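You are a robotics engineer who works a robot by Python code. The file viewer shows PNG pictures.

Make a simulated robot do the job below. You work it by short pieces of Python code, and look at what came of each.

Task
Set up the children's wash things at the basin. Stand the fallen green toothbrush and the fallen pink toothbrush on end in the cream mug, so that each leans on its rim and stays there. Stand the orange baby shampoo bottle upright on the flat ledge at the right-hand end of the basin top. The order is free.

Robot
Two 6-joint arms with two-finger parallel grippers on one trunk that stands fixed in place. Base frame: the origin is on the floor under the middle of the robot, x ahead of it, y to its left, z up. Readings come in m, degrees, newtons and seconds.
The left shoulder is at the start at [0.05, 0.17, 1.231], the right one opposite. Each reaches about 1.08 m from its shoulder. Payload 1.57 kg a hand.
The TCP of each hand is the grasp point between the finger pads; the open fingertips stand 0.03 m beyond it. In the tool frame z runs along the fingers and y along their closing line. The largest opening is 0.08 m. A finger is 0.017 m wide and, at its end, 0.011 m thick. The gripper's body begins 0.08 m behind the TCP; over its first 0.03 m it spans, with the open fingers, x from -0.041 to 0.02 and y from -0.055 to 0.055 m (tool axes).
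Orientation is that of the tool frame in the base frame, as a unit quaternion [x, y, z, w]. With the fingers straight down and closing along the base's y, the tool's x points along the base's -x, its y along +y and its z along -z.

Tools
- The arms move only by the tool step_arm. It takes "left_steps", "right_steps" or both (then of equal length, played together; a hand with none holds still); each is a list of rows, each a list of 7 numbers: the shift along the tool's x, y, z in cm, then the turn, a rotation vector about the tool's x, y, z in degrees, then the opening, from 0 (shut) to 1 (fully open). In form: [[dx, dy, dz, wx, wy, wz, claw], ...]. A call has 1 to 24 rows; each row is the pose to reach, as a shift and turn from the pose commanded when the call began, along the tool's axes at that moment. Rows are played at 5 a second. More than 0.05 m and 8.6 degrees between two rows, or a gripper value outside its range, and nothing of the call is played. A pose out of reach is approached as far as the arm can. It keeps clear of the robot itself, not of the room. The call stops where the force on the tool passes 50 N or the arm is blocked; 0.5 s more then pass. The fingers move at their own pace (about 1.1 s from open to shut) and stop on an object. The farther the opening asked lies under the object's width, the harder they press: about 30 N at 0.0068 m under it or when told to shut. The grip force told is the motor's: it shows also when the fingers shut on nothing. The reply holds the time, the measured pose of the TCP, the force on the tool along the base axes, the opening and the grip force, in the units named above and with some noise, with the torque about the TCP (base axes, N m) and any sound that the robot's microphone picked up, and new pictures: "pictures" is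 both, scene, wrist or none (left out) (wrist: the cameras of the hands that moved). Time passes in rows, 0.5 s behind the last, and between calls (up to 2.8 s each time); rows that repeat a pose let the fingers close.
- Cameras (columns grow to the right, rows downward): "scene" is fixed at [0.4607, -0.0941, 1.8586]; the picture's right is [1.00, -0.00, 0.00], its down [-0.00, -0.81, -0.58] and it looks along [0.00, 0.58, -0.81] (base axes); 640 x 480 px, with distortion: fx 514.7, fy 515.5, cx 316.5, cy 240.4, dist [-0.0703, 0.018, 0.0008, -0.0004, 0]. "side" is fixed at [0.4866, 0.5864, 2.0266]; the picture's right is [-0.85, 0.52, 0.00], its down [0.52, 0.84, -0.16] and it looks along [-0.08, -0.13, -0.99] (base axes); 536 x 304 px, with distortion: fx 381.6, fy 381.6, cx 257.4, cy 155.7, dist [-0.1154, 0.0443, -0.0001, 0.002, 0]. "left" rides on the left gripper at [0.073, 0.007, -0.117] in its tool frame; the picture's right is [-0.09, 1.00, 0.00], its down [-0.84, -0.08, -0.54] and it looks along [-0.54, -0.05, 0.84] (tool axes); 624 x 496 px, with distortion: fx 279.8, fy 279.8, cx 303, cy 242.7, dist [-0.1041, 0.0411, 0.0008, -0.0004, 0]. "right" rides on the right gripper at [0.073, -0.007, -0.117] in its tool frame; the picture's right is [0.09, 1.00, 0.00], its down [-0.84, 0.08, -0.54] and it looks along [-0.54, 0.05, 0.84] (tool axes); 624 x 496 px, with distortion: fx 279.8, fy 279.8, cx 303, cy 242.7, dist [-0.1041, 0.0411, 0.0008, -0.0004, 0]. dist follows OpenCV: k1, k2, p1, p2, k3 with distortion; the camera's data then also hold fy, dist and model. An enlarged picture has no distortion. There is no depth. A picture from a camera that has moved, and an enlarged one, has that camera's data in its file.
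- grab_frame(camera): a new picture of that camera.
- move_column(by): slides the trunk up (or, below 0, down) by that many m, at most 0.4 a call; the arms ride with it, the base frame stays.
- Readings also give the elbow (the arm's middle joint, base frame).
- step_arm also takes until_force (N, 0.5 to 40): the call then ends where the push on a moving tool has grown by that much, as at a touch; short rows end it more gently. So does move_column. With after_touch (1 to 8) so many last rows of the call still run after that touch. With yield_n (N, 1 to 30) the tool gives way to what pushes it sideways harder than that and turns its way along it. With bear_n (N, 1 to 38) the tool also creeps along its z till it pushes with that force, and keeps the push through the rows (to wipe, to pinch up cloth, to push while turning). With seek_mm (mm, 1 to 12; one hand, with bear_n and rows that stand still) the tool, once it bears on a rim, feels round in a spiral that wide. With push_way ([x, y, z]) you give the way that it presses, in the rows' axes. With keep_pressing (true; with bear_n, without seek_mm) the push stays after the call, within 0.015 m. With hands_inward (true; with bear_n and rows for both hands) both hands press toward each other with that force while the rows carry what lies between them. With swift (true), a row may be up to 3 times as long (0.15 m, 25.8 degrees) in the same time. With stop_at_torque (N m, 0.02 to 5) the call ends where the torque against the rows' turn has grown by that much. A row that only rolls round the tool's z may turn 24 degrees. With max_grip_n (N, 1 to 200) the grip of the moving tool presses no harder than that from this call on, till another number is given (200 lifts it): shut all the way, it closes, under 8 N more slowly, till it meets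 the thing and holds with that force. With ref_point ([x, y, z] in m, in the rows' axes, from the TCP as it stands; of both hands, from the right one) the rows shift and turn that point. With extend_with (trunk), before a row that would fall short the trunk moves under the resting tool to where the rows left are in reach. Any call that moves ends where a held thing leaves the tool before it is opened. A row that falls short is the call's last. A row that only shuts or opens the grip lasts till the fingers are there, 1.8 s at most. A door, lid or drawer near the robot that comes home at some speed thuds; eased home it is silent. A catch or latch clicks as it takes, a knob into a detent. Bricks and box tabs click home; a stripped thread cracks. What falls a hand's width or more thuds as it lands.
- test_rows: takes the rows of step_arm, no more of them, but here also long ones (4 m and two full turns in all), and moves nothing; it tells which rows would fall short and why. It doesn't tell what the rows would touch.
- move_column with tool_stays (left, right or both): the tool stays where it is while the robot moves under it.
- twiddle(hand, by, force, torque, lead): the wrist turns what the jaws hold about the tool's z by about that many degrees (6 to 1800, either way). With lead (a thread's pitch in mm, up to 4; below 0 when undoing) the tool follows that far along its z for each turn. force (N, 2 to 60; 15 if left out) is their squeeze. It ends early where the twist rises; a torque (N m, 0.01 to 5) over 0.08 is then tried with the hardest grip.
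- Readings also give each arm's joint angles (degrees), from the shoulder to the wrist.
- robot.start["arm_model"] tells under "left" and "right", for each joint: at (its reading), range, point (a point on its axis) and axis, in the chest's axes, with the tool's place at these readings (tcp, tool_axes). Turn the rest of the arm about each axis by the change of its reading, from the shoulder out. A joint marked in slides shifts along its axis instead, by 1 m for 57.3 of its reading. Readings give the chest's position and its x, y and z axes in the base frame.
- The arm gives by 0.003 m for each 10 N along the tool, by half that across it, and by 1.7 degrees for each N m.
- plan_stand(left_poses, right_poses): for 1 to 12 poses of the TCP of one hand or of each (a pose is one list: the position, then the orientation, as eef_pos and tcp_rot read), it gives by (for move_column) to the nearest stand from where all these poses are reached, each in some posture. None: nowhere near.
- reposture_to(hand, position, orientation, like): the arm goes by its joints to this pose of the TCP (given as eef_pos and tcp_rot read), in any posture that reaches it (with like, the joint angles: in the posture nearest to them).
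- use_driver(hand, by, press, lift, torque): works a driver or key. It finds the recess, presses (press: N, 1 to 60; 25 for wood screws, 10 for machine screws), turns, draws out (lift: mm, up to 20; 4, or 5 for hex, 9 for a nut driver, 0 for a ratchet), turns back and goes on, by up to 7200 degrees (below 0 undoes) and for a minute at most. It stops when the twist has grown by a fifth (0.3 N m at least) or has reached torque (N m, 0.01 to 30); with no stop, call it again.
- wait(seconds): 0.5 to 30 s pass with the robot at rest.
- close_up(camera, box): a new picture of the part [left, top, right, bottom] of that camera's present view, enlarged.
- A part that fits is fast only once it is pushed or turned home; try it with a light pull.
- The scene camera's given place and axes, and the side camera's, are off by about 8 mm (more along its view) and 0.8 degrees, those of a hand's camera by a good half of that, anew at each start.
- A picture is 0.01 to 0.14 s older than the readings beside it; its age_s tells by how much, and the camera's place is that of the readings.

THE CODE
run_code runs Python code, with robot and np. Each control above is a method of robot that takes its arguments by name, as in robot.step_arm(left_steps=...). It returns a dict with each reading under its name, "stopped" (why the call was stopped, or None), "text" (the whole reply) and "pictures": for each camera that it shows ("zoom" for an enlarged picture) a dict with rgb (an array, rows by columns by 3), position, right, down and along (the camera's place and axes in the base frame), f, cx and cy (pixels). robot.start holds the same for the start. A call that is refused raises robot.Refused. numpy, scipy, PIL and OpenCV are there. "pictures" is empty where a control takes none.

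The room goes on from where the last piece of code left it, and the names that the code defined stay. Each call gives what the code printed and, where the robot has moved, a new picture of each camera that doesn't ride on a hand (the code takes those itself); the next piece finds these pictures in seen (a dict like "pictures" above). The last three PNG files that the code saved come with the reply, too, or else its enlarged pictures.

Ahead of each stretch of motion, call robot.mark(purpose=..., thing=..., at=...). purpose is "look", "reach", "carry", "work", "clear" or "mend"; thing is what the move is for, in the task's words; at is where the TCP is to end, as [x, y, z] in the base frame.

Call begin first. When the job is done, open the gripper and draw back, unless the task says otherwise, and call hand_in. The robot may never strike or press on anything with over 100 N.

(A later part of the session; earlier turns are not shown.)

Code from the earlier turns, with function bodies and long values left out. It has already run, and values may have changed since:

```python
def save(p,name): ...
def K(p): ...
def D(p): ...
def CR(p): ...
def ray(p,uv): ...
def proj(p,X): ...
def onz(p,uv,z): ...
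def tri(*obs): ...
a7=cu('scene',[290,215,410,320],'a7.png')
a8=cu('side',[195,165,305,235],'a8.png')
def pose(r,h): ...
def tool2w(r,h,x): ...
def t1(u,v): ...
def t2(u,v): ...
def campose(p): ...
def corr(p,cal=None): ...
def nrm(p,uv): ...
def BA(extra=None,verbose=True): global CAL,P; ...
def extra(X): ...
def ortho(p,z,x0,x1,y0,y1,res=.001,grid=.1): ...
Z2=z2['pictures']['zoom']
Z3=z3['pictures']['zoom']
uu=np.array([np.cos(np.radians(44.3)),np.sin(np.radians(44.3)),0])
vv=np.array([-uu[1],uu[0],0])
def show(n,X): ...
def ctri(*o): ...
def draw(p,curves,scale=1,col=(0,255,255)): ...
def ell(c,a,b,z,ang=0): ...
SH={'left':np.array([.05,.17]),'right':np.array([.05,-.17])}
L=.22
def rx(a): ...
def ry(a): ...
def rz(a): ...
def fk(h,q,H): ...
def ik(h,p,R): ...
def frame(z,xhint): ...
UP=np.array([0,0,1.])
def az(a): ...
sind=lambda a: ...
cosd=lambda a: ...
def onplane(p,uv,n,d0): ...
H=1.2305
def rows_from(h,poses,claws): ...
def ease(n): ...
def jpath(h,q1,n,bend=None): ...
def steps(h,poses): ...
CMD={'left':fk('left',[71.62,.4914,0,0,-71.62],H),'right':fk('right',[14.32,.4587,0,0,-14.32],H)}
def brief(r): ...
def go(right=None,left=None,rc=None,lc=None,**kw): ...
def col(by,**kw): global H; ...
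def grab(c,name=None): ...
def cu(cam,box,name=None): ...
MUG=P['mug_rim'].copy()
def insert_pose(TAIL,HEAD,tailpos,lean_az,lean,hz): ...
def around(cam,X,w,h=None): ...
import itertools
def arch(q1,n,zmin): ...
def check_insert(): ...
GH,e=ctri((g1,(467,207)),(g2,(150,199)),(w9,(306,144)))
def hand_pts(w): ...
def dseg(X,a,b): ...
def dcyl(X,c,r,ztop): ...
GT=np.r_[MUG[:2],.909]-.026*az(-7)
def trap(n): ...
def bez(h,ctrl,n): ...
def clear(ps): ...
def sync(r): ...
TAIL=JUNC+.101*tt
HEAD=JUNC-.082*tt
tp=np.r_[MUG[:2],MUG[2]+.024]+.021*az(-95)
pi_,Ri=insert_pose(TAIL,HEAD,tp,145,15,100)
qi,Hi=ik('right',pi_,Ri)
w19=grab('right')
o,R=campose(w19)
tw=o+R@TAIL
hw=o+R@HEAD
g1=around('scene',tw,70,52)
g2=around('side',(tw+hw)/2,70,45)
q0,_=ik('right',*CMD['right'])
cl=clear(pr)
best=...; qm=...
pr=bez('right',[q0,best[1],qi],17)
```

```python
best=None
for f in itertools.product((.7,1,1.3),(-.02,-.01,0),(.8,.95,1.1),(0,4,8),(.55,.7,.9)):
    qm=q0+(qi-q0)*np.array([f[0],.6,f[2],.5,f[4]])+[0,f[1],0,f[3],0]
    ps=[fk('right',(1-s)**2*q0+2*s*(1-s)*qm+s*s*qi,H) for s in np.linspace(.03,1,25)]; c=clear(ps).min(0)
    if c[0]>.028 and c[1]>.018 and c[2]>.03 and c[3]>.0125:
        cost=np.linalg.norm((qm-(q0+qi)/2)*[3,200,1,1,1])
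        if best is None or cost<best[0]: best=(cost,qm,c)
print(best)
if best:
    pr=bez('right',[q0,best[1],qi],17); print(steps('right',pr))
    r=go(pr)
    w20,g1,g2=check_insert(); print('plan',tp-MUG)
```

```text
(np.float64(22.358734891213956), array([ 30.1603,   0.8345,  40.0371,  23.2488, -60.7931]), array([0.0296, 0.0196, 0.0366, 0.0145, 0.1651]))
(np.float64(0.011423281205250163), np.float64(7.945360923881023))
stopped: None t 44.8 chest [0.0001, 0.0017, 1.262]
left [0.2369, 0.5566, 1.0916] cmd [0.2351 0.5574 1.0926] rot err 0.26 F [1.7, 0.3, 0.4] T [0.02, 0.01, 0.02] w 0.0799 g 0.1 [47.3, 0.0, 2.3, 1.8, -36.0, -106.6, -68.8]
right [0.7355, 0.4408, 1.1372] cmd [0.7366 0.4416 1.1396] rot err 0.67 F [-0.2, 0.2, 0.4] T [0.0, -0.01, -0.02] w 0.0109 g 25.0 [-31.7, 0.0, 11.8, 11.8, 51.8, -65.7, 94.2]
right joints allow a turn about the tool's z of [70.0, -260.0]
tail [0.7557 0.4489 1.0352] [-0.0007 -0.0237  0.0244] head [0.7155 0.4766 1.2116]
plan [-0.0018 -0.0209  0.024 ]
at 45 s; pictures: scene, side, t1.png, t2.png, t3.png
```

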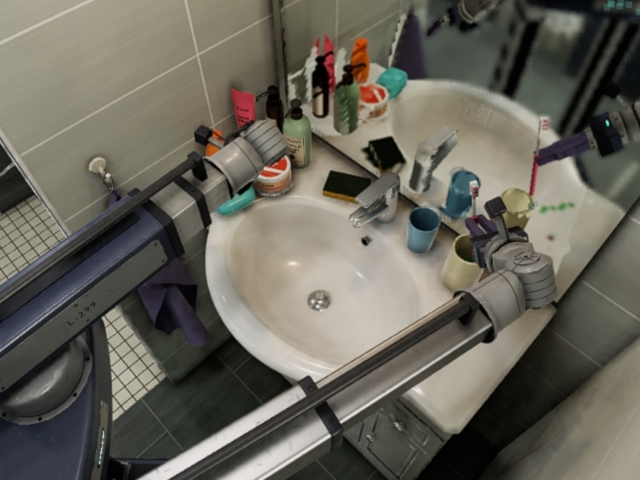

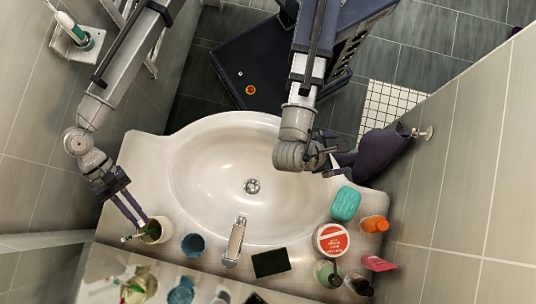

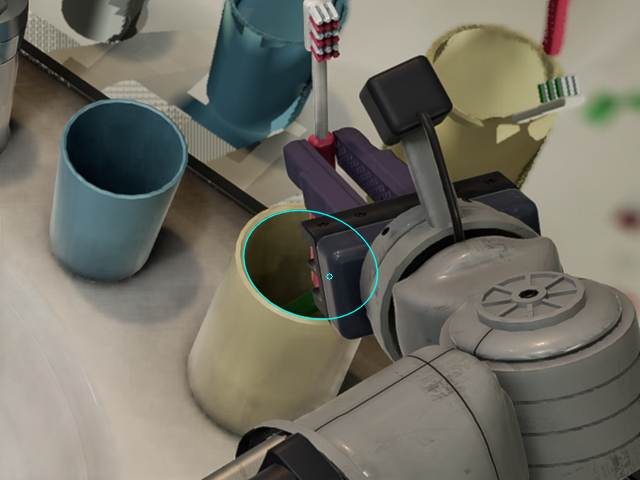

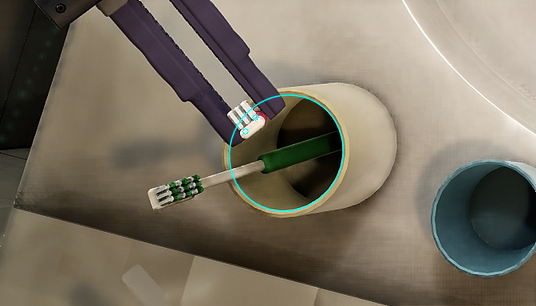

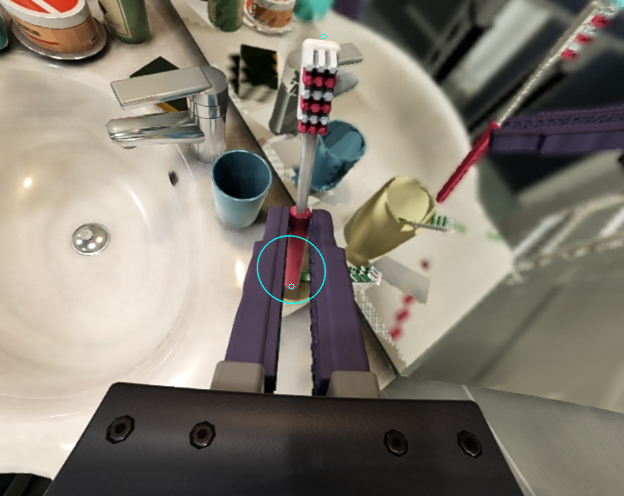

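```python
def finger_pts(w):
    pts=[]
    for s in(-1,1):
        for z in np.arange(.03,-.07,-.003):
            th=.0115 if z>.008 else .0175
            for x in(-.0085,.0085):
                for y in np.linspace(0,th,4): pts.append([x,s*(w/2+y),z])
    return np.r_[np.array(pts),hand_pts(w)[48:]]
def dring(X):
    rr_=np.linalg.norm(X[:,:2]-MUG[:2],axis=1); return np.hypot(np.maximum(np.abs(rr_-.035)-.0025,0),np.maximum(X[:,2]-MUG[2],0))
o,R=campose(w20)
for d in(.08,.09,.095,.1,.105,.11,.125):
    Bp=o-UP*d+np.linspace(TAIL,HEAD,40)@R.T
    print(d,'ring %.4f %.4f'%tuple(dring(o-UP*d+finger_pts(w)@R.T).min() for w in(.011,.022)),'hand-green %.3f'%dseg(o-UP*d+finger_pts(.022)@R.T,GT,GH).min(),'brush-green %.4f'%dseg(Bp,GT,GH).min(),'low %.4f'%(o-UP*d+finger_pts(.022)@R.T)[:,2].min())
r=col(-.093,until_force=2)
w21,g1,g2=check_insert()
```

```text
0.08 ring 0.0200 0.0199 hand-green 0.035 brush-green 0.0223 low 1.0297
0.09 ring 0.0101 0.0100 hand-green 0.030 brush-green 0.0214 low 1.0197
0.095 ring 0.0051 0.0053 hand-green 0.028 brush-green 0.0210 low 1.0147
0.1 ring 0.0008 0.0004 hand-green 0.026 brush-green 0.0206 low 1.0097
0.105 ring 0.0000 0.0000 hand-green 0.024 brush-green 0.0201 low 1.0047
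0.11 ring 0.0000 0.0000 hand-green 0.021 brush-green 0.0197 low 0.9997
0.125 ring 0.0000 0.0000 hand-green 0.015 brush-green 0.0185 low 0.9847
stopped: None t 51.1 chest [0.0004, 0.001, 1.1704]
left [0.2374, 0.5547, 0.9985] cmd [0.2351 0.5574 0.9996] rot err 0.11 F [-1.0, 0.9, -0.1] T [-0.01, -0.03, 0.0] w 0.0799 g 0.0 [47.3, 0.0, 2.3, 1.8, -36.0, -106.6, -68.8]
right [0.7366, 0.44, 1.044] cmd [0.7366 0.4416 1.0466] rot err 0.67 F [-0.4, 0.8, 0.0] T [0.0, -0.02, -0.01] w 0.0109 g 25.0 [-31.7, 0.0, 11.8, 11.8, 51.7, -65.8, 94.2]
tail [0.7559 0.448  0.9423] [-0.0005 -0.0245 -0.0684] head [0.7154 0.4763 1.1186]
at 51 s; pictures: scene, side, t1.png, t2.png, t3.png
```

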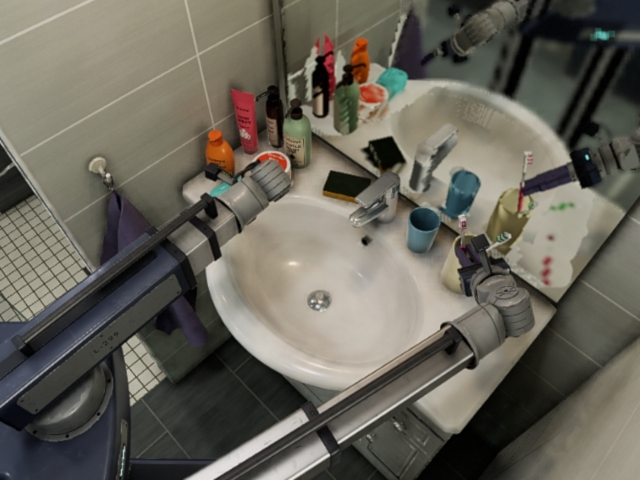

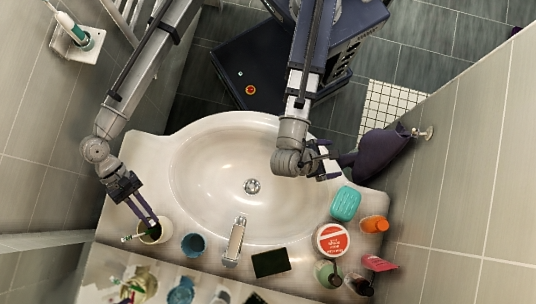

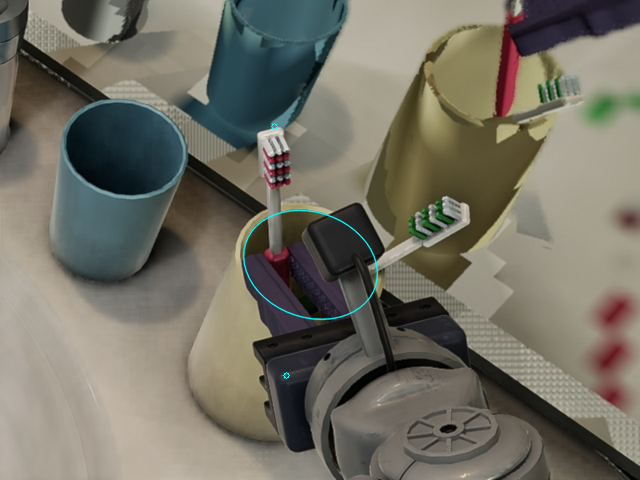

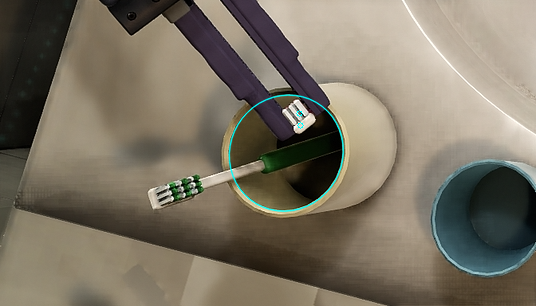

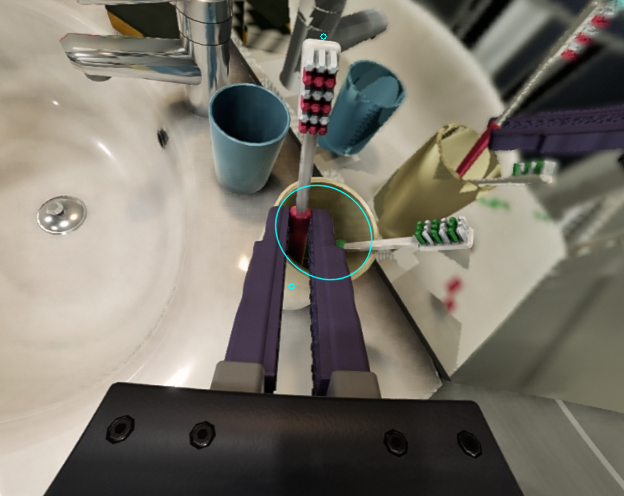

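```python
robot.mark(purpose='clear',thing='pink toothbrush',at=[float(x) for x in CMD['right'][0]])
r=go([CMD['right']],rc=[.36])
w22=grab('right','w.png'); g1=around('scene',MUG+UP*.02,80,60); g2=around('side',MUG+UP*.02,56,32); save(g1,'t1.png'); save(g2,'t2.png')
```

```text
stopped: None t 52.1 chest [0.0004, 0.001, 1.1704]
left [0.2373, 0.5548, 0.9985] cmd [0.2351 0.5574 0.9996] rot err 0.11 F [0.2, -0.1, -0.4] T [0.0, -0.01, 0.01] w 0.0799 g 0.0 [47.3, 0.0, 2.3, 1.8, -36.0, -106.6, -68.8]
right [0.7357, 0.4399, 1.0437] cmd [0.7366 0.4416 1.0466] rot err 0.72 F [0.1, 0.7, 0.0] T [-0.01, -0.01, -0.01] w 0.029 g 0.0 [-31.8, 0.0, 11.8, 11.8, 51.5, -65.8, 94.3]
left_mean force [-0.04, -0.17, 0.01]
right_mean force [-0.04, -0.27, -0.1]
right joints allow a turn about the tool's z of [70.0, -260.0]
at 52 s; pictures: scene, side, w.png, t1.png, t2.png
```

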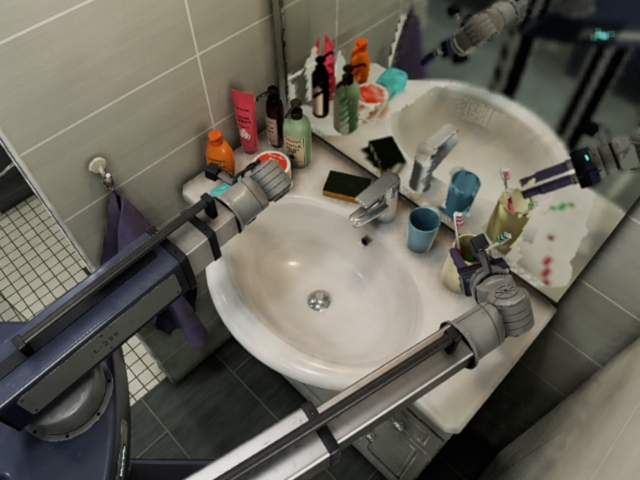

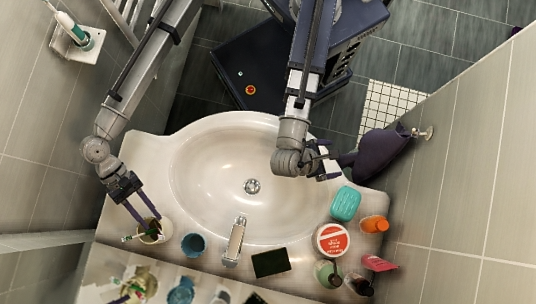

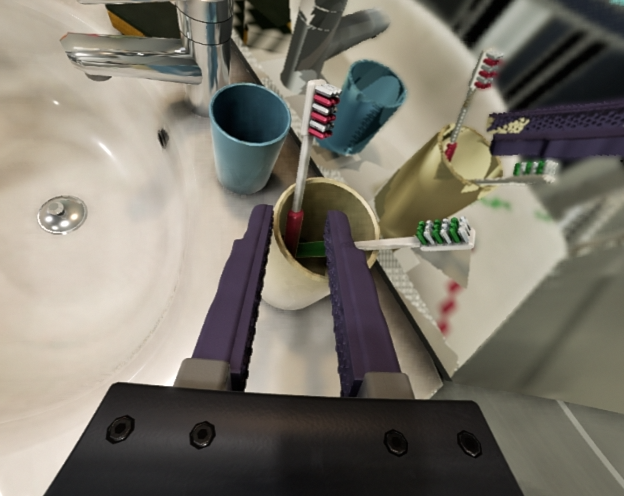

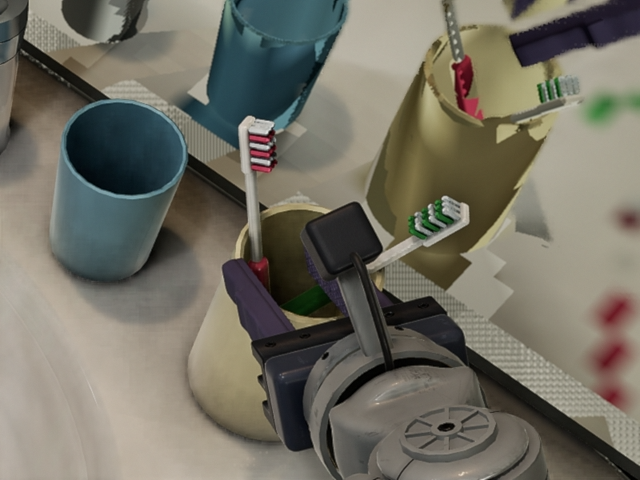

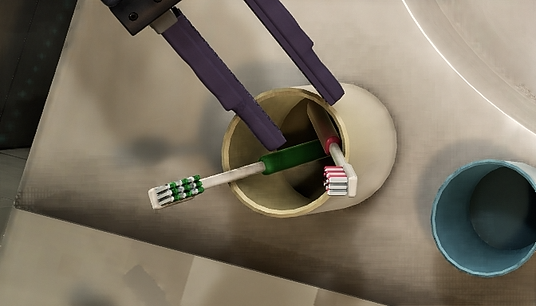

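```python
PH,e=ctri((g2,(351,187)),(g1,(247,121)),(w22,(314,82))); print(PH,e)
PJ,e=ctri((g2,(333,144)),(g1,(257,262)),(w22,(296,212))); print(PJ,e)
d=(PH-PJ)/np.linalg.norm(PH-PJ); PT=PJ-.101*d; x=PJ+d*(MUG[2]-PJ[2])/d[2]; print('lean',np.degrees(np.arccos(d[2])),'tail',PT,PT-MUG,'rim r',np.linalg.norm((x-MUG)[:2]))
NZ,e=ctri((Z2,(458,147)),(Z3,(210,232))); print('nozzle',NZ,e)
NZ2,e=ctri((Z2,(372,95)),(Z3,(281,252))); print('nozzle2',NZ2,e)
B=P['bottle_top'].copy(); PG=np.array([.4043,.8214,1.089]); PB=np.array([.3479,.8874,1.0755])
def full_hand(w):
    ring=[[.042*cosd(a),.042*sind(a),z] for a in range(0,360,30) for z in(-.11,-.14,-.17,-.2,-.23,-.26)]
    return np.r_[finger_pts(w)[::3],hand_pts(w),ring]
def dbottle(X):
    zz=[.897,.93,.955,.98,1.007,1.009,1.033]; a=np.interp(X[:,2],zz,[.03,.033,.035,.032,.024,.016,.016]); b=np.interp(X[:,2],zz,[.021,.024,.025,.023,.018,.016,.016])
    u=(X-B)@az(164); v=(X-B)@az(74); k=np.hypot(u/a,v/b); return np.hypot(np.maximum(np.hypot(u,v)*(1-1/np.maximum(k,1e-6)),0),np.maximum(X[:,2]-1.033,0))
def lclear(X):
    tube=min(dseg(X,np.array([.276,.868,.9]),np.array(t)).min()-.014 for t in([.252,.875,1.084],[.3,.862,1.084],[.276,.868,1.084]))
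    return [.463-(X@vv).max(),tube,dcyl(X,P['scrub'],.046,.958).min(),dcyl(X,np.array([.25,.689]),.052,.944).min(),min(dcyl(X,PG,.034,1.04).min(),dseg(X,PG,NZ).min()-.008),min(dcyl(X,PB,.025,1.08).min(),dseg(X,PB,NZ2).min()-.006)]
def Rbot(beta,hd=164): return frame(-UP*cosd(beta)+az(hd)*sind(beta),az(hd))
def qb_(back,lat,beta,hd=164): return ik('left',B-back*az(164)+lat*az(74),Rbot(beta,hd))[0]
ql0,_=ik('left',*CMD['left']); qlb=qb_(0.002,0,30); print(ql0,qlb,H)
pl=bez('left',[ql0,qb_(.085,-.1,42),qb_(.11,.02,44),qb_(.06,0.002,38),qlb],20); print(steps('left',pl))
print('bottle wall tube scrub soap pumpG pumpB')
for p,R in pl:
    X=p+full_hand(.08)@R.T; print(p,np.round([dbottle(X).min()]+lclear(X),3))
q0,_=ik('right',*CMD['right']); qp=np.array([18,.41,18,5,-94.])
pr=bez('right',[q0,q0+[-3,-.13,8,4,0],[25,.54,40,14,-94],qp],20); print(steps('right',pr))
for p,R in pr:
    X=p+full_hand(.029)@R.T; print(p,np.round([dring(p+finger_pts(.029)@R.T).min(),dseg(X,PT,PH).min(),dseg(X,GT,GH).min(),(X@vv).min(),X[:,2].min()],3))
```

```text
[0.7176 0.5139 1.075 ] [0.0005, 0.0006, 0.0007]
[0.7338 0.4818 1.0005] [0.0007, 0.0011, 0.0015]
lean 25.79158336666549 tail [0.7535 0.4425 0.9096] [-0.0029 -0.0301 -0.1012] rim r 0.0283384500362689
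nozzle [0.3834 0.7798 1.0783] [0.0004, 0.0004]
nozzle2 [0.3114 0.8573 1.0635] [0.0006, 0.0006]
[ 47.7109   0.4734  35.9067 -16.4507 -69.0593] [ 64.4421   0.6393  29.6544  -4.7623 -81.7034] 1.1704951634833853
(np.float64(0.015987805124604584), np.float64(1.8885785343942583))
bottle wall tube scrub soap pumpG pumpB
[0.2372 0.5623 0.9999] [0.136 0.179 0.232 0.118 0.036 0.183 0.237]
[0.2414 0.572  1.0006] [0.126 0.174 0.222 0.108 0.031 0.173 0.227]
[0.2478 0.5865 1.0016] [0.113 0.168 0.207 0.094 0.029 0.157 0.212]
[0.2541 0.6011 1.0025] [0.099 0.162 0.191 0.08  0.03  0.142 0.197]
[0.2604 0.6157 1.0033] [0.086 0.156 0.176 0.068 0.031 0.126 0.182]
[0.2665 0.6305 1.0041] [0.074 0.15  0.161 0.056 0.032 0.111 0.167]
[0.2723 0.6453 1.0047] [0.062 0.143 0.146 0.045 0.032 0.095 0.153]
[0.2778 0.6603 1.0052] [0.052 0.136 0.131 0.034 0.033 0.081 0.138]
[0.2828 0.6755 1.0055] [0.043 0.129 0.115 0.025 0.033 0.066 0.123]
[0.287  0.6909 1.0055] [0.036 0.121 0.1   0.021 0.033 0.05  0.108]
[0.29   0.7066 1.0051] [0.033 0.112 0.085 0.019 0.033 0.034 0.093]
[0.2911 0.7224 1.0042] [0.03  0.101 0.069 0.019 0.032 0.019 0.079]
[0.2892 0.7379 1.0024] [0.029 0.089 0.054 0.02  0.03  0.006 0.064]
[0.283  0.7516 0.9995] [ 0.027  0.075  0.04   0.027  0.027 -0.001  0.05 ]
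[0.2728 0.7615 0.9958] [0.025 0.061 0.03  0.036 0.023 0.011 0.039]
[0.2604 0.7679 0.9917] [0.017 0.049 0.026 0.045 0.019 0.015 0.033]
[0.2471 0.7718 0.9877] [0.014 0.037 0.022 0.053 0.014 0.024 0.037]
[0.2336 0.7745 0.9837] [0.014 0.026 0.024 0.062 0.01  0.037 0.04 ]
[0.2246 0.7762 0.9812] [0.015 0.019 0.023 0.063 0.012 0.044 0.042]
[0.2201 0.7771 0.98  ] [0.015 0.016 0.024 0.062 0.015 0.049 0.042]
(np.float64(0.030361950286333875), np.float64(3.1846512404495444))
[0.7305 0.4343 1.0485] [ 0.013  0.034  0.035 -0.392  1.02 ]
[0.7179 0.4192 1.0511] [ 0.02   0.046  0.052 -0.394  1.023]
[0.6987 0.3958 1.0522] [ 0.033  0.068  0.08  -0.396  1.024]
[0.6794 0.3724 1.0507] [ 0.058  0.093  0.108 -0.398  1.023]
[0.6605 0.3491 1.0473] [ 0.085  0.119  0.135 -0.4    1.019]
[0.642  0.3261 1.0425] [ 0.111  0.145  0.162 -0.4    1.014]
[0.624  0.3033 1.0367] [ 0.139  0.172  0.188 -0.401  1.007]
[0.6066 0.2806 1.0303] [ 0.167  0.198  0.213 -0.401  1.   ]
[0.5896 0.2579 1.0234] [ 0.195  0.224  0.239 -0.402  0.993]
[0.573  0.2353 1.0163] [ 0.223  0.25   0.264 -0.402  0.985]
[0.5569 0.2126 1.0092] [ 0.251  0.276  0.289 -0.401  0.977]
[0.5412 0.1898 1.0021] [ 0.28   0.302  0.315 -0.401  0.97 ]
[0.5258 0.1668 0.9952] [ 0.308  0.328  0.341 -0.4    0.963]
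[0.5107 0.1438 0.9886] [ 0.336  0.354  0.367 -0.399  0.956]
[0.4958 0.1206 0.9823] [ 0.364  0.38   0.394 -0.397  0.949]
[0.481  0.0973 0.9764] [ 0.393  0.407  0.421 -0.396  0.943]
[0.4664 0.0739 0.9711] [ 0.421  0.435  0.449 -0.394  0.938]
[0.4518 0.0505 0.9663] [ 0.446  0.462  0.477 -0.391  0.933]
[0.4421 0.0349 0.9634] [ 0.459  0.481  0.496 -0.389  0.931]
[0.4372 0.027  0.9621] [ 0.466  0.491  0.505 -0.388  0.929]
at 52 s; pictures: none, as the robot has not moved
```

```python
from scipy.optimize import minimize
FH=full_hand(.08)
def mk(x): return [ql0,qb_(x[0]/100,x[1]/100,x[2],x[3]),qb_(x[4]/100,x[5]/100,x[6],x[7]),qlb]
def ev(ctrl,ss=np.linspace(.3,1,22)):
    out=[]
    for s in ss:
        c=[np.array(x,float) for x in ctrl]
        while len(c)>1: c=[a+(b-a)*s for a,b in zip(c,c[1:])]
        p,R=fk('left',c[0],H); X=p+FH@R.T; out.append([dbottle(X).min()+.004]+lclear(X))
    return np.array(out)
qlb=qb_(0.002,0,31,162)
def cost(x): return np.sum(np.maximum(.022-ev(mk(x)),0)**3)*1e6+2e-3*((x[3]-162)**2+(x[7]-162)**2+(x[2]-37)**2+(x[6]-35)**2)
s=minimize(cost,[6,-10,37,155,9,0,37,155],method='Powell',options=dict(maxfev=900,xtol=.05,ftol=.01)); print(s.x,s.fun)
pl=bez('left',mk(s.x),20); print(steps('left',pl))
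for p,R in pl:
    X=p+FH@R.T; print(p,np.round([dbottle(X).min()]+lclear(X),3))
wl2=grab('left')
cv=[ell(B,a,b,z,np.radians(-16)) for a,b,z in[(.030,.021,.897),(.035,.025,.955),(.024,.018,1.007),(.0157,.0157,1.033)]]
save(draw(wl2,cv+[ell(P['scrub'],.044,.044,.958),[P['soap1a']],[P['soap1b']]],2),'t1.png')
```

```text
[  6.6249 -11.9443  37.459  158.1896  10.0351  -0.0458  51.7537 147.2299] 1.939637019069028
(np.float64(0.015199781421031218), np.float64(2.683751704947867))
[0.2362 0.5622 0.9993] [0.136 0.178 0.233 0.118 0.035 0.184 0.237]
[0.2386 0.5717 0.9991] [0.126 0.173 0.223 0.109 0.029 0.175 0.228]
[0.2423 0.586  0.9992] [0.112 0.166 0.208 0.096 0.026 0.162 0.214]
[0.2462 0.6002 0.9997] [0.098 0.159 0.194 0.083 0.027 0.148 0.201]
[0.2501 0.6143 1.0006] [0.085 0.153 0.179 0.071 0.028 0.135 0.187]
[0.254  0.6284 1.0017] [0.073 0.146 0.165 0.061 0.029 0.122 0.174]
[0.2579 0.6425 1.003 ] [0.061 0.139 0.151 0.051 0.031 0.109 0.16 ]
[0.2616 0.6567 1.0043] [0.049 0.132 0.136 0.043 0.032 0.096 0.146]
[0.265  0.6711 1.0056] [0.039 0.124 0.122 0.034 0.033 0.083 0.133]
[0.2679 0.6857 1.0067] [0.031 0.116 0.107 0.029 0.034 0.07  0.119]
[0.2698 0.7006 1.0074] [0.025 0.107 0.093 0.027 0.035 0.058 0.105]
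[0.2703 0.7158 1.0074] [0.019 0.097 0.078 0.027 0.035 0.045 0.09 ]
[0.2686 0.7308 1.0064] [0.016 0.085 0.063 0.031 0.034 0.031 0.075]
[0.2641 0.7445 1.004 ] [0.016 0.072 0.049 0.037 0.032 0.02  0.062]
[0.2572 0.7558 1.0003] [0.016 0.059 0.039 0.043 0.028 0.019 0.05 ]
[0.2486 0.7642 0.9959] [0.016 0.047 0.033 0.05  0.023 0.022 0.042]
[0.2393 0.7702 0.9913] [0.016 0.035 0.029 0.057 0.018 0.032 0.041]
[0.2297 0.7744 0.9866] [0.014 0.025 0.027 0.064 0.016 0.041 0.045]
[0.2233 0.7763 0.9835] [0.015 0.019 0.025 0.063 0.017 0.046 0.045]
[0.2201 0.7771 0.9819] [0.015 0.016 0.025 0.063 0.018 0.049 0.045]
at 52 s; pictures: t1.png
```

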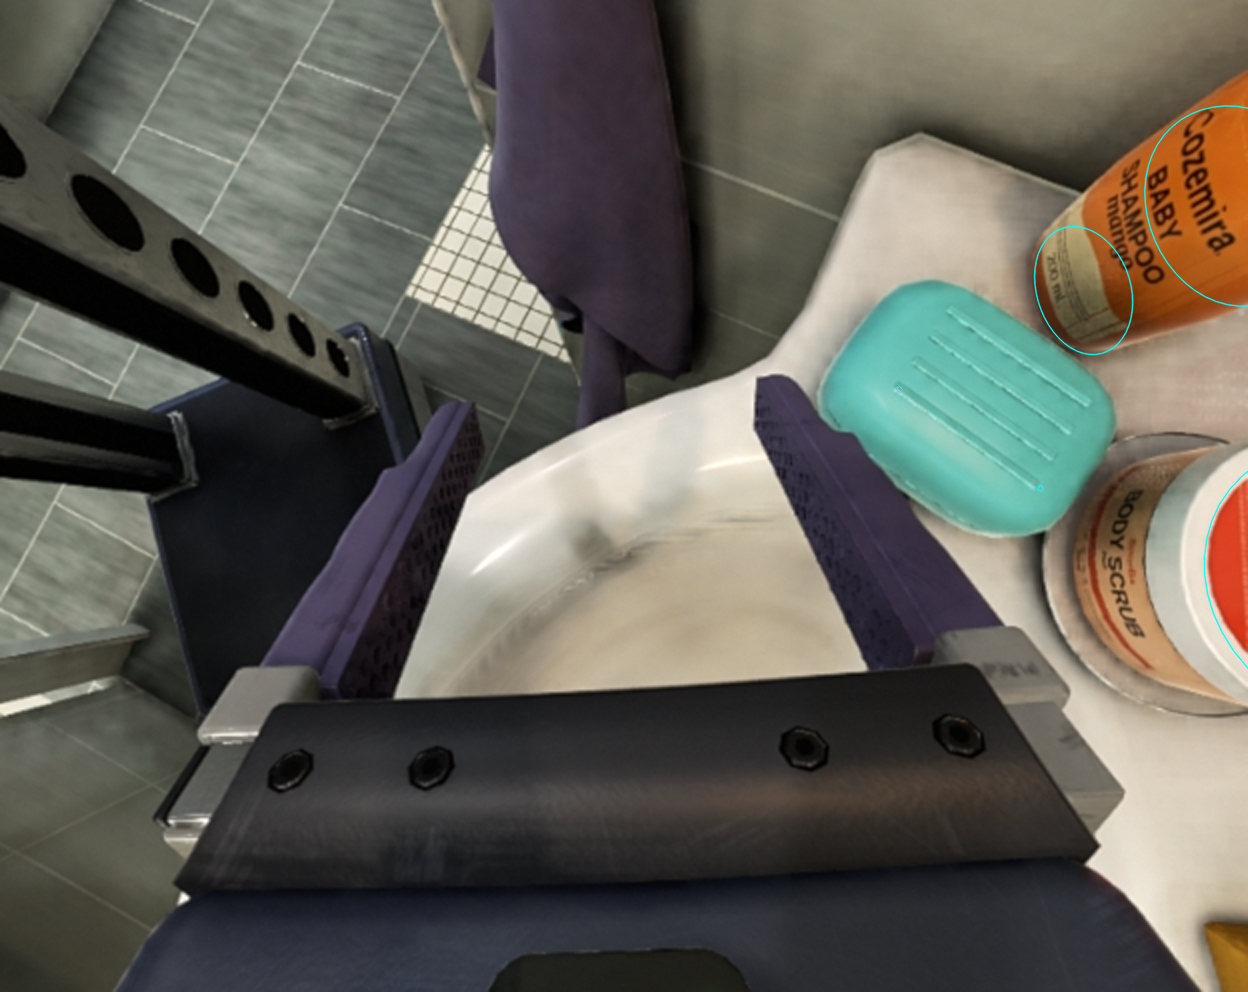

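```python
rc=np.r_[np.full(6,.36),np.linspace(.36,1,14)]
robot.mark(purpose='reach',thing='orange baby shampoo bottle',at=[float(x) for x in pl[-1][0]])
r=go(pr,pl,rc=rc)
wl3=grab('left'); save(draw(wl3,cv),'t1.png')
g1=cu('side',[310,180,420,295],'t2.png'); g2=around('scene',MUG+UP*.01,70,52); save(g2,'t3.png')
```

```text
stopped: None t 56.8 chest [-0.0001, 0.0007, 1.1681]
left [0.2217, 0.7756, 0.9797] cmd [0.2201 0.7771 0.9819] rot err 0.39 F [-0.3, 0.1, -0.1] T [0.01, -0.03, -0.02] w 0.0799 g 0.0 [63.7, 0.0, 7.0, 6.5, -31.1, -94.2, -83.0]
right [0.4398, 0.0331, 0.9624] cmd [0.4372 0.027  0.9621] rot err 1.27 F [-0.2, 0.1, 0.6] T [0.01, -0.02, -0.02] w 0.0801 g 0.1 [-18.2, 0.0, 0.3, 0.3, 18.7, -84.0, 93.8]
right hand out of reach, approached as far as the arm can row 20 (row 20: joint 2, 3 at its end (1 is at the shoulder); short by 0.01 m and 1.0 degrees)
left joints allow a turn about the tool's z of [90.0, -250.0]
right joints allow a turn about the tool's z of [70.0, -260.0]
at 57 s; pictures: scene, side, t1.png, t2.png, t3.png
```

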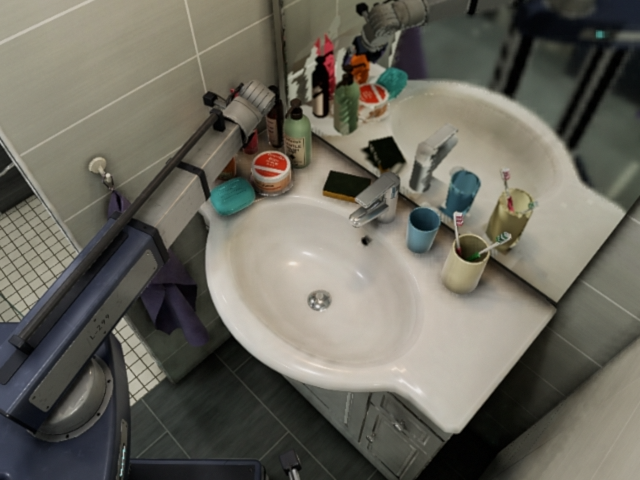

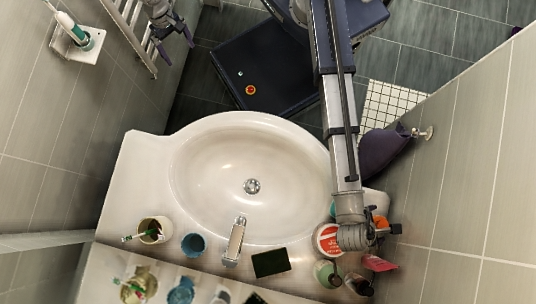

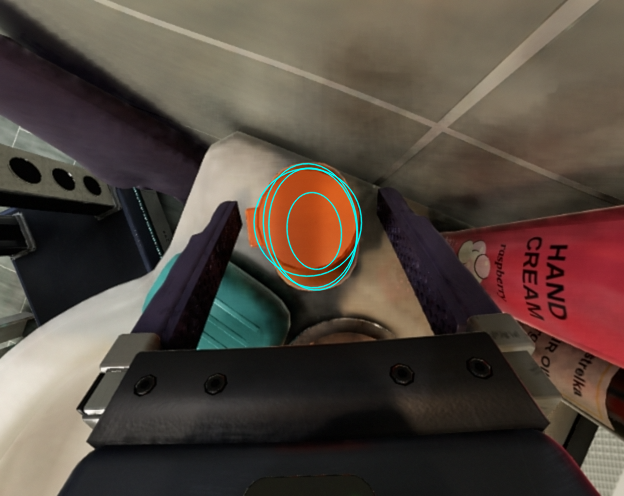

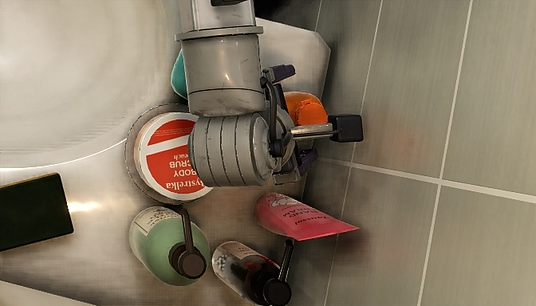

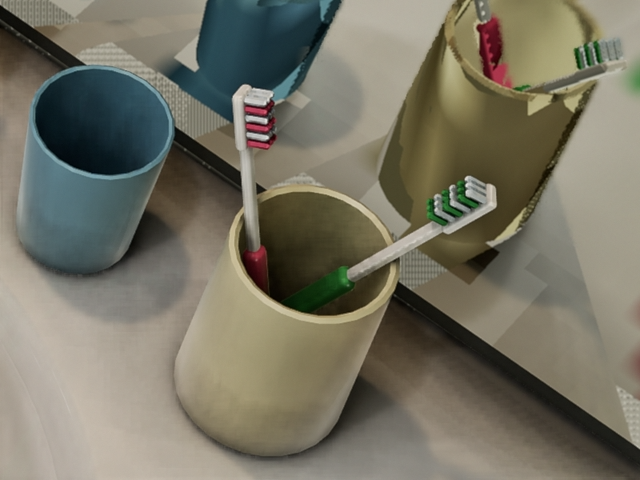

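```python
r=go(left=[CMD['left']],lc=[0.],max_grip_n=20)
wl4=grab('left','w0.png'); Hb=H; zb=r['left_eef_pos'][2]
assert .038<r['left_width']<.052
DEST=.745*uu-.312*vv; print(DEST)
robot.mark(purpose='carry',thing='orange baby shampoo bottle',at=[float(DEST[0]),float(DEST[1]),float(zb)])
r=col(.085)
wl5=grab('left','w1.png')
```

```text
stopped: None t 58.8 chest [-0.0, 0.001, 1.168]
left [0.2219, 0.7757, 0.9794] cmd [0.2201 0.7771 0.9819] rot err 0.37 F [0.4, -1.0, 0.3] T [-0.02, -0.03, 0.0] w 0.0458 g 17.8 [63.7, 0.0, 7.0, 6.5, -31.1, -94.3, -83.0]
right [0.4398, 0.0333, 0.9623] cmd [0.4372 0.027  0.9621] rot err 1.27 F [0.6, -0.1, -0.1] T [0.02, -0.01, -0.01] w 0.0801 g 0.0 [-18.2, 0.0, 0.3, 0.3, 18.7, -84.0, 93.8]
left_mean force [0.05, -0.03, -0.03]
right_mean force [-0.2, -0.01, 0.04]
left joints allow a turn about the tool's z of [90.0, -250.0]
[0.7511 0.297  0.    ]
stopped: None t 60.4 chest [0.0006, 0.0007, 1.2528]
left [0.2216, 0.7765, 1.0646] cmd [0.2201 0.7771 1.0669] rot err 0.37 F [-0.2, -0.3, -1.3] T [0.02, 0.03, 0.02] w 0.0458 g 17.8 [63.8, 0.0, 7.0, 6.5, -31.0, -94.3, -83.0]
right [0.4403, 0.0343, 1.046] cmd [0.4372 0.027  1.0471] rot err 1.04 F [0.6, 0.5, -0.1] T [0.03, -0.03, 0.04] w 0.0801 g 0.1 [-18.3, 0.0, 0.3, 0.3, 18.6, -84.0, 93.9]
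at 60 s; pictures: scene, side, w0.png, w1.png
```

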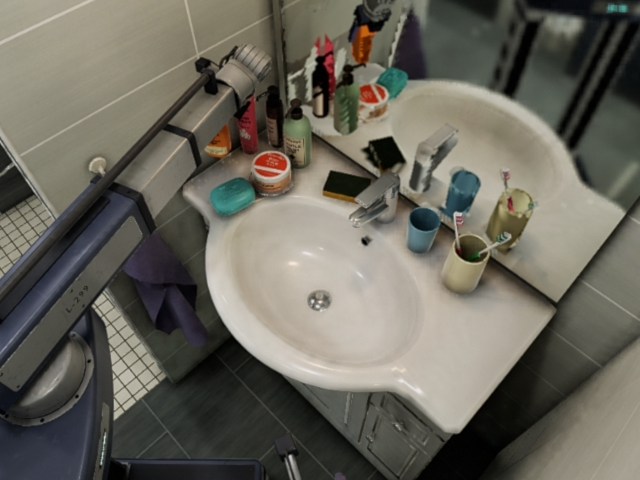

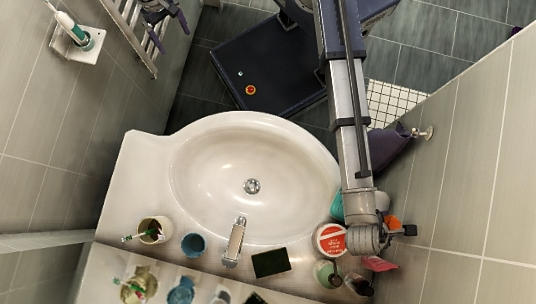

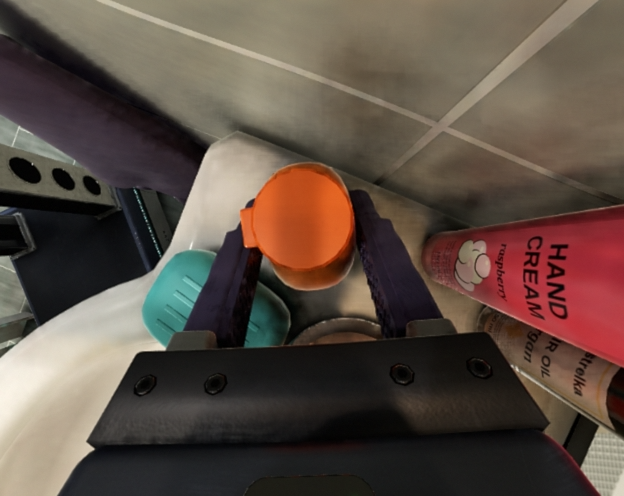

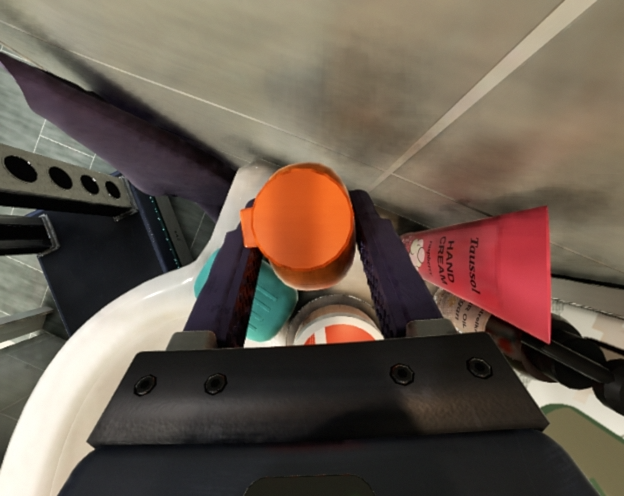

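```python
SP,e=ctri((a7,(345,45)),(a8,(232,222))); print('spout',SP,e)
p0,Rc=CMD['left']; o,Rm=campose(wl4); BOT=Rm.T@(np.r_[B[:2],.898]-o); print(BOT)
turn=-82; Re=rz(turn)@Rc; pe=np.r_[(DEST-Re@BOT)[:2],p0[2]]; pm=np.array([.36,.42,p0[2]])
def carry(n):
    ss=np.linspace(0,1,200); c=np.array([(1-s)**2*p0+2*s*(1-s)*pm+s*s*pe for s in ss]); d=np.r_[0,np.cumsum(np.linalg.norm(np.diff(c,axis=0),axis=1))]
    v=np.minimum(np.minimum(np.arange(n)+1,n-np.arange(n))/5.,1); fr=np.cumsum(v)/v.sum(); out=[]
    for f in fr:
        s=np.interp(f*d[-1],d,ss); out.append(((1-s)**2*p0+2*s*(1-s)*pm+s*s*pe,rz(turn*f)@Rc))
    return out
pl=carry(24); print(steps('left',pl))
pR,RR=pose(r,'right'); XR=pR+full_hand(.08)@RR.T
for p,R in pl:
    q,Hh=ik('left',p,R); b=p+R@BOT; X=p+full_hand(.046)@R.T; W=p-L*R[:,2]
    print(b,q,'spout %.3f mug %.3f'%(np.linalg.norm((b-SP)[:2])-.035,np.linalg.norm((b-MUG)[:2])-.073),'L %.3f'%min(lclear(X)),'vmin %.3f'%(X@vv).min(),'arm-right %.3f'%dseg(XR,np.r_[SH['left'],H],W).min())
print(robot.test_rows(left_steps=rows_from('left',pl,np.zeros(24)))['text'])
```

```text
spout [0.5297 0.5637 0.9703] [0.0039, 0.0039]
[-0.0398  0.0016  0.0712]
(np.float64(0.037088556694816976), np.float64(4.100000000000008))
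[0.2209 0.7726 0.9854] [ 63.5777   0.6294  30.7771  -3.907  -83.4734] spout 0.338 mug 0.541 L 0.029 vmin 0.239 arm-right 0.356
[0.2266 0.7589 0.9854] [ 62.5054   0.6165  30.8092  -3.6164 -83.9621] spout 0.326 mug 0.529 L 0.043 vmin 0.224 arm-right 0.355
[0.2356 0.7386 0.9854] [ 60.8007   0.5979  30.848   -3.2293 -84.6119] spout 0.307 mug 0.512 L 0.060 vmin 0.201 arm-right 0.353
[0.2483 0.7118 0.9854] [ 58.3425   0.5747  30.8852  -2.8077 -85.3182] spout 0.283 mug 0.489 L 0.067 vmin 0.170 arm-right 0.349
[0.2656 0.679  0.9854] [ 54.9658   0.5485  30.9136  -2.4363 -85.9395] spout 0.253 mug 0.459 L 0.085 vmin 0.133 arm-right 0.343
[0.2844 0.647  0.9854] [ 51.2576   0.5259  30.9273  -2.2349 -86.2759] spout 0.224 mug 0.430 L 0.089 vmin 0.095 arm-right 0.334
[0.3046 0.6159 0.9854] [ 47.2459   0.5072  30.9303  -2.1895 -86.3518] spout 0.196 mug 0.401 L 0.098 vmin 0.057 arm-right 0.324
[0.3263 0.5857 0.9854] [ 42.9857   0.4929  30.9249  -2.2719 -86.2143] spout 0.170 mug 0.372 L 0.115 vmin 0.019 arm-right 0.311
[0.3495 0.5566 0.9854] [ 38.5588   0.4832  30.9134  -2.4399 -85.9335] spout 0.145 mug 0.343 L 0.137 vmin -0.018 arm-right 0.296
[0.3741 0.5287 0.9854] [ 34.0687   0.4781  30.8985  -2.6402 -85.5985] spout 0.125 mug 0.313 L 0.166 vmin -0.055 arm-right 0.279
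[0.4    0.502  0.9854] [ 29.6302   0.4778  30.8847  -2.814  -85.3077] spout 0.109 mug 0.285 L 0.196 vmin -0.090 arm-right 0.261
[0.4272 0.4766 0.9854] [ 25.3549   0.482   30.8772  -2.904  -85.1571] spout 0.099 mug 0.256 L 0.225 vmin -0.125 arm-right 0.242
[0.4557 0.4525 0.9854] [ 21.3384   0.4903  30.8808  -2.8611 -85.2288] spout 0.099 mug 0.228 L 0.256 vmin -0.160 arm-right 0.224
[0.4852 0.4298 0.9854] [ 17.6515   0.5023  30.8978  -2.6491 -85.5837] spout 0.106 mug 0.202 L 0.287 vmin -0.194 arm-right 0.206
[0.5158 0.4085 0.9854] [ 14.3369   0.5176  30.9266  -2.2456 -86.2581] spout 0.121 mug 0.176 L 0.319 vmin -0.228 arm-right 0.189
[0.5474 0.3886 0.9854] [ 11.4116   0.5356  30.9608  -1.6415 -87.2663] spout 0.141 mug 0.152 L 0.351 vmin -0.259 arm-right 0.172
[0.5797 0.37   0.9854] [  8.8723   0.5559  30.9898  -0.8383 -88.6047] spout 0.165 mug 0.131 L 0.384 vmin -0.290 arm-right 0.156
[0.6128 0.3528 0.9854] [  6.7007   0.5781  30.9997   0.1549 -90.2578] spout 0.192 mug 0.114 L 0.414 vmin -0.320 arm-right 0.142
[0.6466 0.337  0.9854] [  4.8702   0.6018  30.9745   1.3234 -92.2035] spout 0.220 mug 0.101 L 0.444 vmin -0.349 arm-right 0.131
[0.681  0.3224 0.9854] [  3.3496   0.6268  30.8978   2.6496 -94.4172] spout 0.250 mug 0.095 L 0.473 vmin -0.377 arm-right 0.121
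[0.7088 0.3117 0.9854] [  2.3344   0.6475  30.788    3.8108 -96.3648] spout 0.274 mug 0.095 L 0.498 vmin -0.399 arm-right 0.115
[0.7299 0.3041 0.9854] [  1.6798   0.6633  30.6721   4.7335 -97.921 ] spout 0.293 mug 0.098 L 0.516 vmin -0.415 arm-right 0.111
[0.744  0.2993 0.9854] [  1.2905   0.6741  30.577    5.3706 -99.0014] spout 0.305 mug 0.101 L 0.529 vmin -0.425 arm-right 0.108
[0.7511 0.297  0.9854] [  1.1093   0.6795  30.5237   5.6953 -99.5541] spout 0.312 mug 0.103 L 0.535 vmin -0.430 arm-right 0.107
every row is in reach
at 60 s; pictures: scene, side
```

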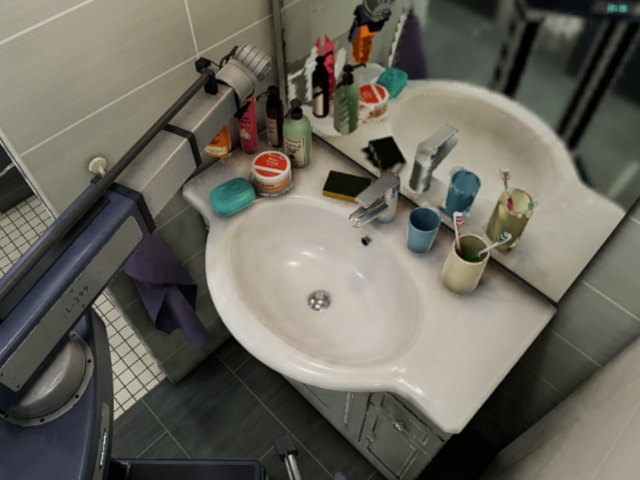

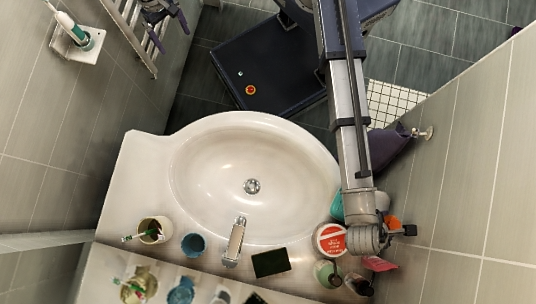

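```python
turn=-100; Re=rz(turn)@Rc; pe=np.r_[(DEST-Re@BOT)[:2],p0[2]]; pl=carry(24)
r=go(left=pl)
wl6=grab('left','w1.png'); o,R=campose(wl6); b=o+R@BOT; print(b,'axis',R@Rm.T@UP)
g1=around('side',DEST+UP*.98,75,45); save(draw(g1,[ell(DEST,.03,.021,.899,np.radians(64)),ell(DEST,.03,.021,.984,np.radians(64)),ell(DEST,.0157,.0157,1.117)]),'t2.png')
save(draw(wl6,[ell(DEST,.03,.021,.899,np.radians(64))]),'w1.png')
```

```text
stopped: None t 65.7 chest [0.0004, -0.0003, 1.253]
left [0.7495, 0.2918, 1.0652] cmd [0.7484 0.2955 1.0669] rot err 0.35 F [0.1, 0.5, -1.9] T [0.02, 0.03, 0.0] w 0.0458 g 18.1 [1.9, 0.0, 7.3, 6.9, -27.5, -75.3, -116.5]
right [0.4403, 0.0331, 1.048] cmd [0.4372 0.027  1.0471] rot err 1.18 F [0.5, 0.7, -0.2] T [-0.04, -0.02, 0.02] w 0.0801 g 0.0 [-18.3, 0.0, 0.3, 0.3, 18.6, -84.0, 93.9]
left joints allow a turn about the tool's z of [0.0, 0.0]
[0.7507 0.2941 0.9826] axis [0.0062 0.008  1.    ]
at 66 s; pictures: scene, side, t2.png, w1.png
```

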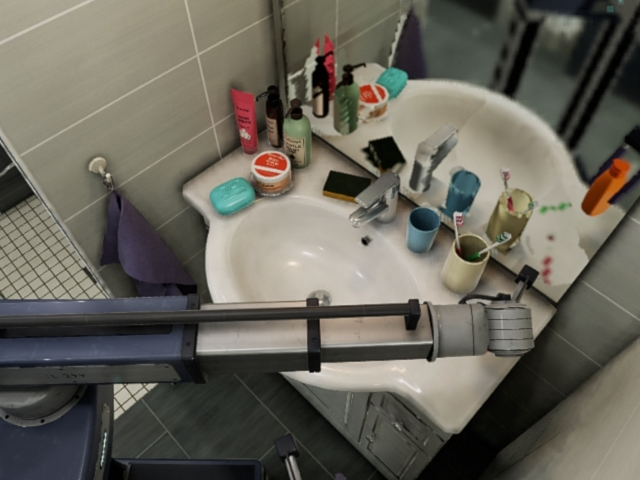

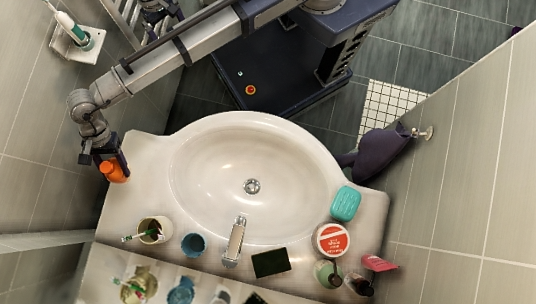

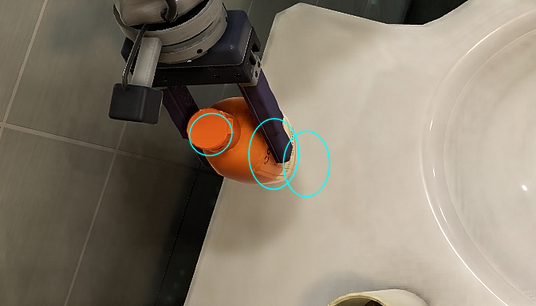

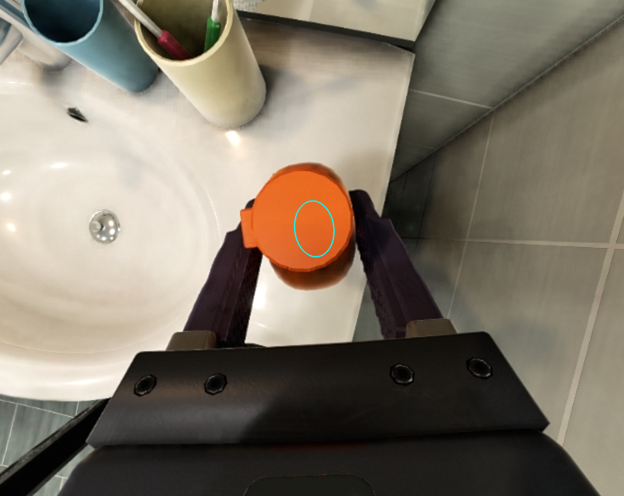

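```python
r=col(-.073)
r=col(-.018,until_force=2.5)
wl7=grab('left','w1.png'); o,R=campose(wl7); print(o+R@BOT,'axis',R@Rm.T@UP,H-Hb)
g1=around('side',DEST+UP*.95,60,36); save(g1,'t2.png')
```

```text
stopped: None t 66.9 chest [0.0004, 0.002, 1.1802]
left [0.7501, 0.2898, 0.9908] cmd [0.7484 0.2955 0.9939] rot err 0.41 F [0.9, -0.9, -2.1] T [0.02, -0.01, 0.02] w 0.0458 g 17.1 [1.8, 0.0, 7.3, 6.9, -27.7, -75.3, -116.4]
right [0.4412, 0.0334, 0.9717] cmd [0.4372 0.027  0.9741] rot err 1.18 F [1.2, 0.1, -0.6] T [0.01, 0.01, -0.01] w 0.0801 g 0.0 [-18.3, 0.0, 0.3, 0.3, 18.7, -84.0, 93.9]
stopped: the force on the tool changed by as much as was asked; the commanded pose is now the measured one t 68.6 chest [0.0005, -0.0006, 1.1679]
left [0.7497, 0.2921, 0.9801] cmd [0.7484 0.2955 0.98  ] rot err 0.41 F [-0.4, 0.7, -2.3] T [0.01, -0.01, -0.03] w 0.0458 g 17.6 [1.8, 0.0, 7.3, 6.9, -27.7, -75.3, -116.4]
right [0.4415, 0.0336, 0.962] cmd [0.4372 0.027  0.9602] rot err 1.04 F [0.4, 1.0, -0.4] T [-0.01, 0.0, -0.03] w 0.0801 g 0.1 [-18.4, 0.0, 0.3, 0.3, 18.6, -84.0, 94.0]
[0.7513 0.2937 0.8991] axis [0.0062 0.0048 0.9999] -0.0018951634833854758
at 69 s; pictures: scene, side, w1.png, t2.png
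```

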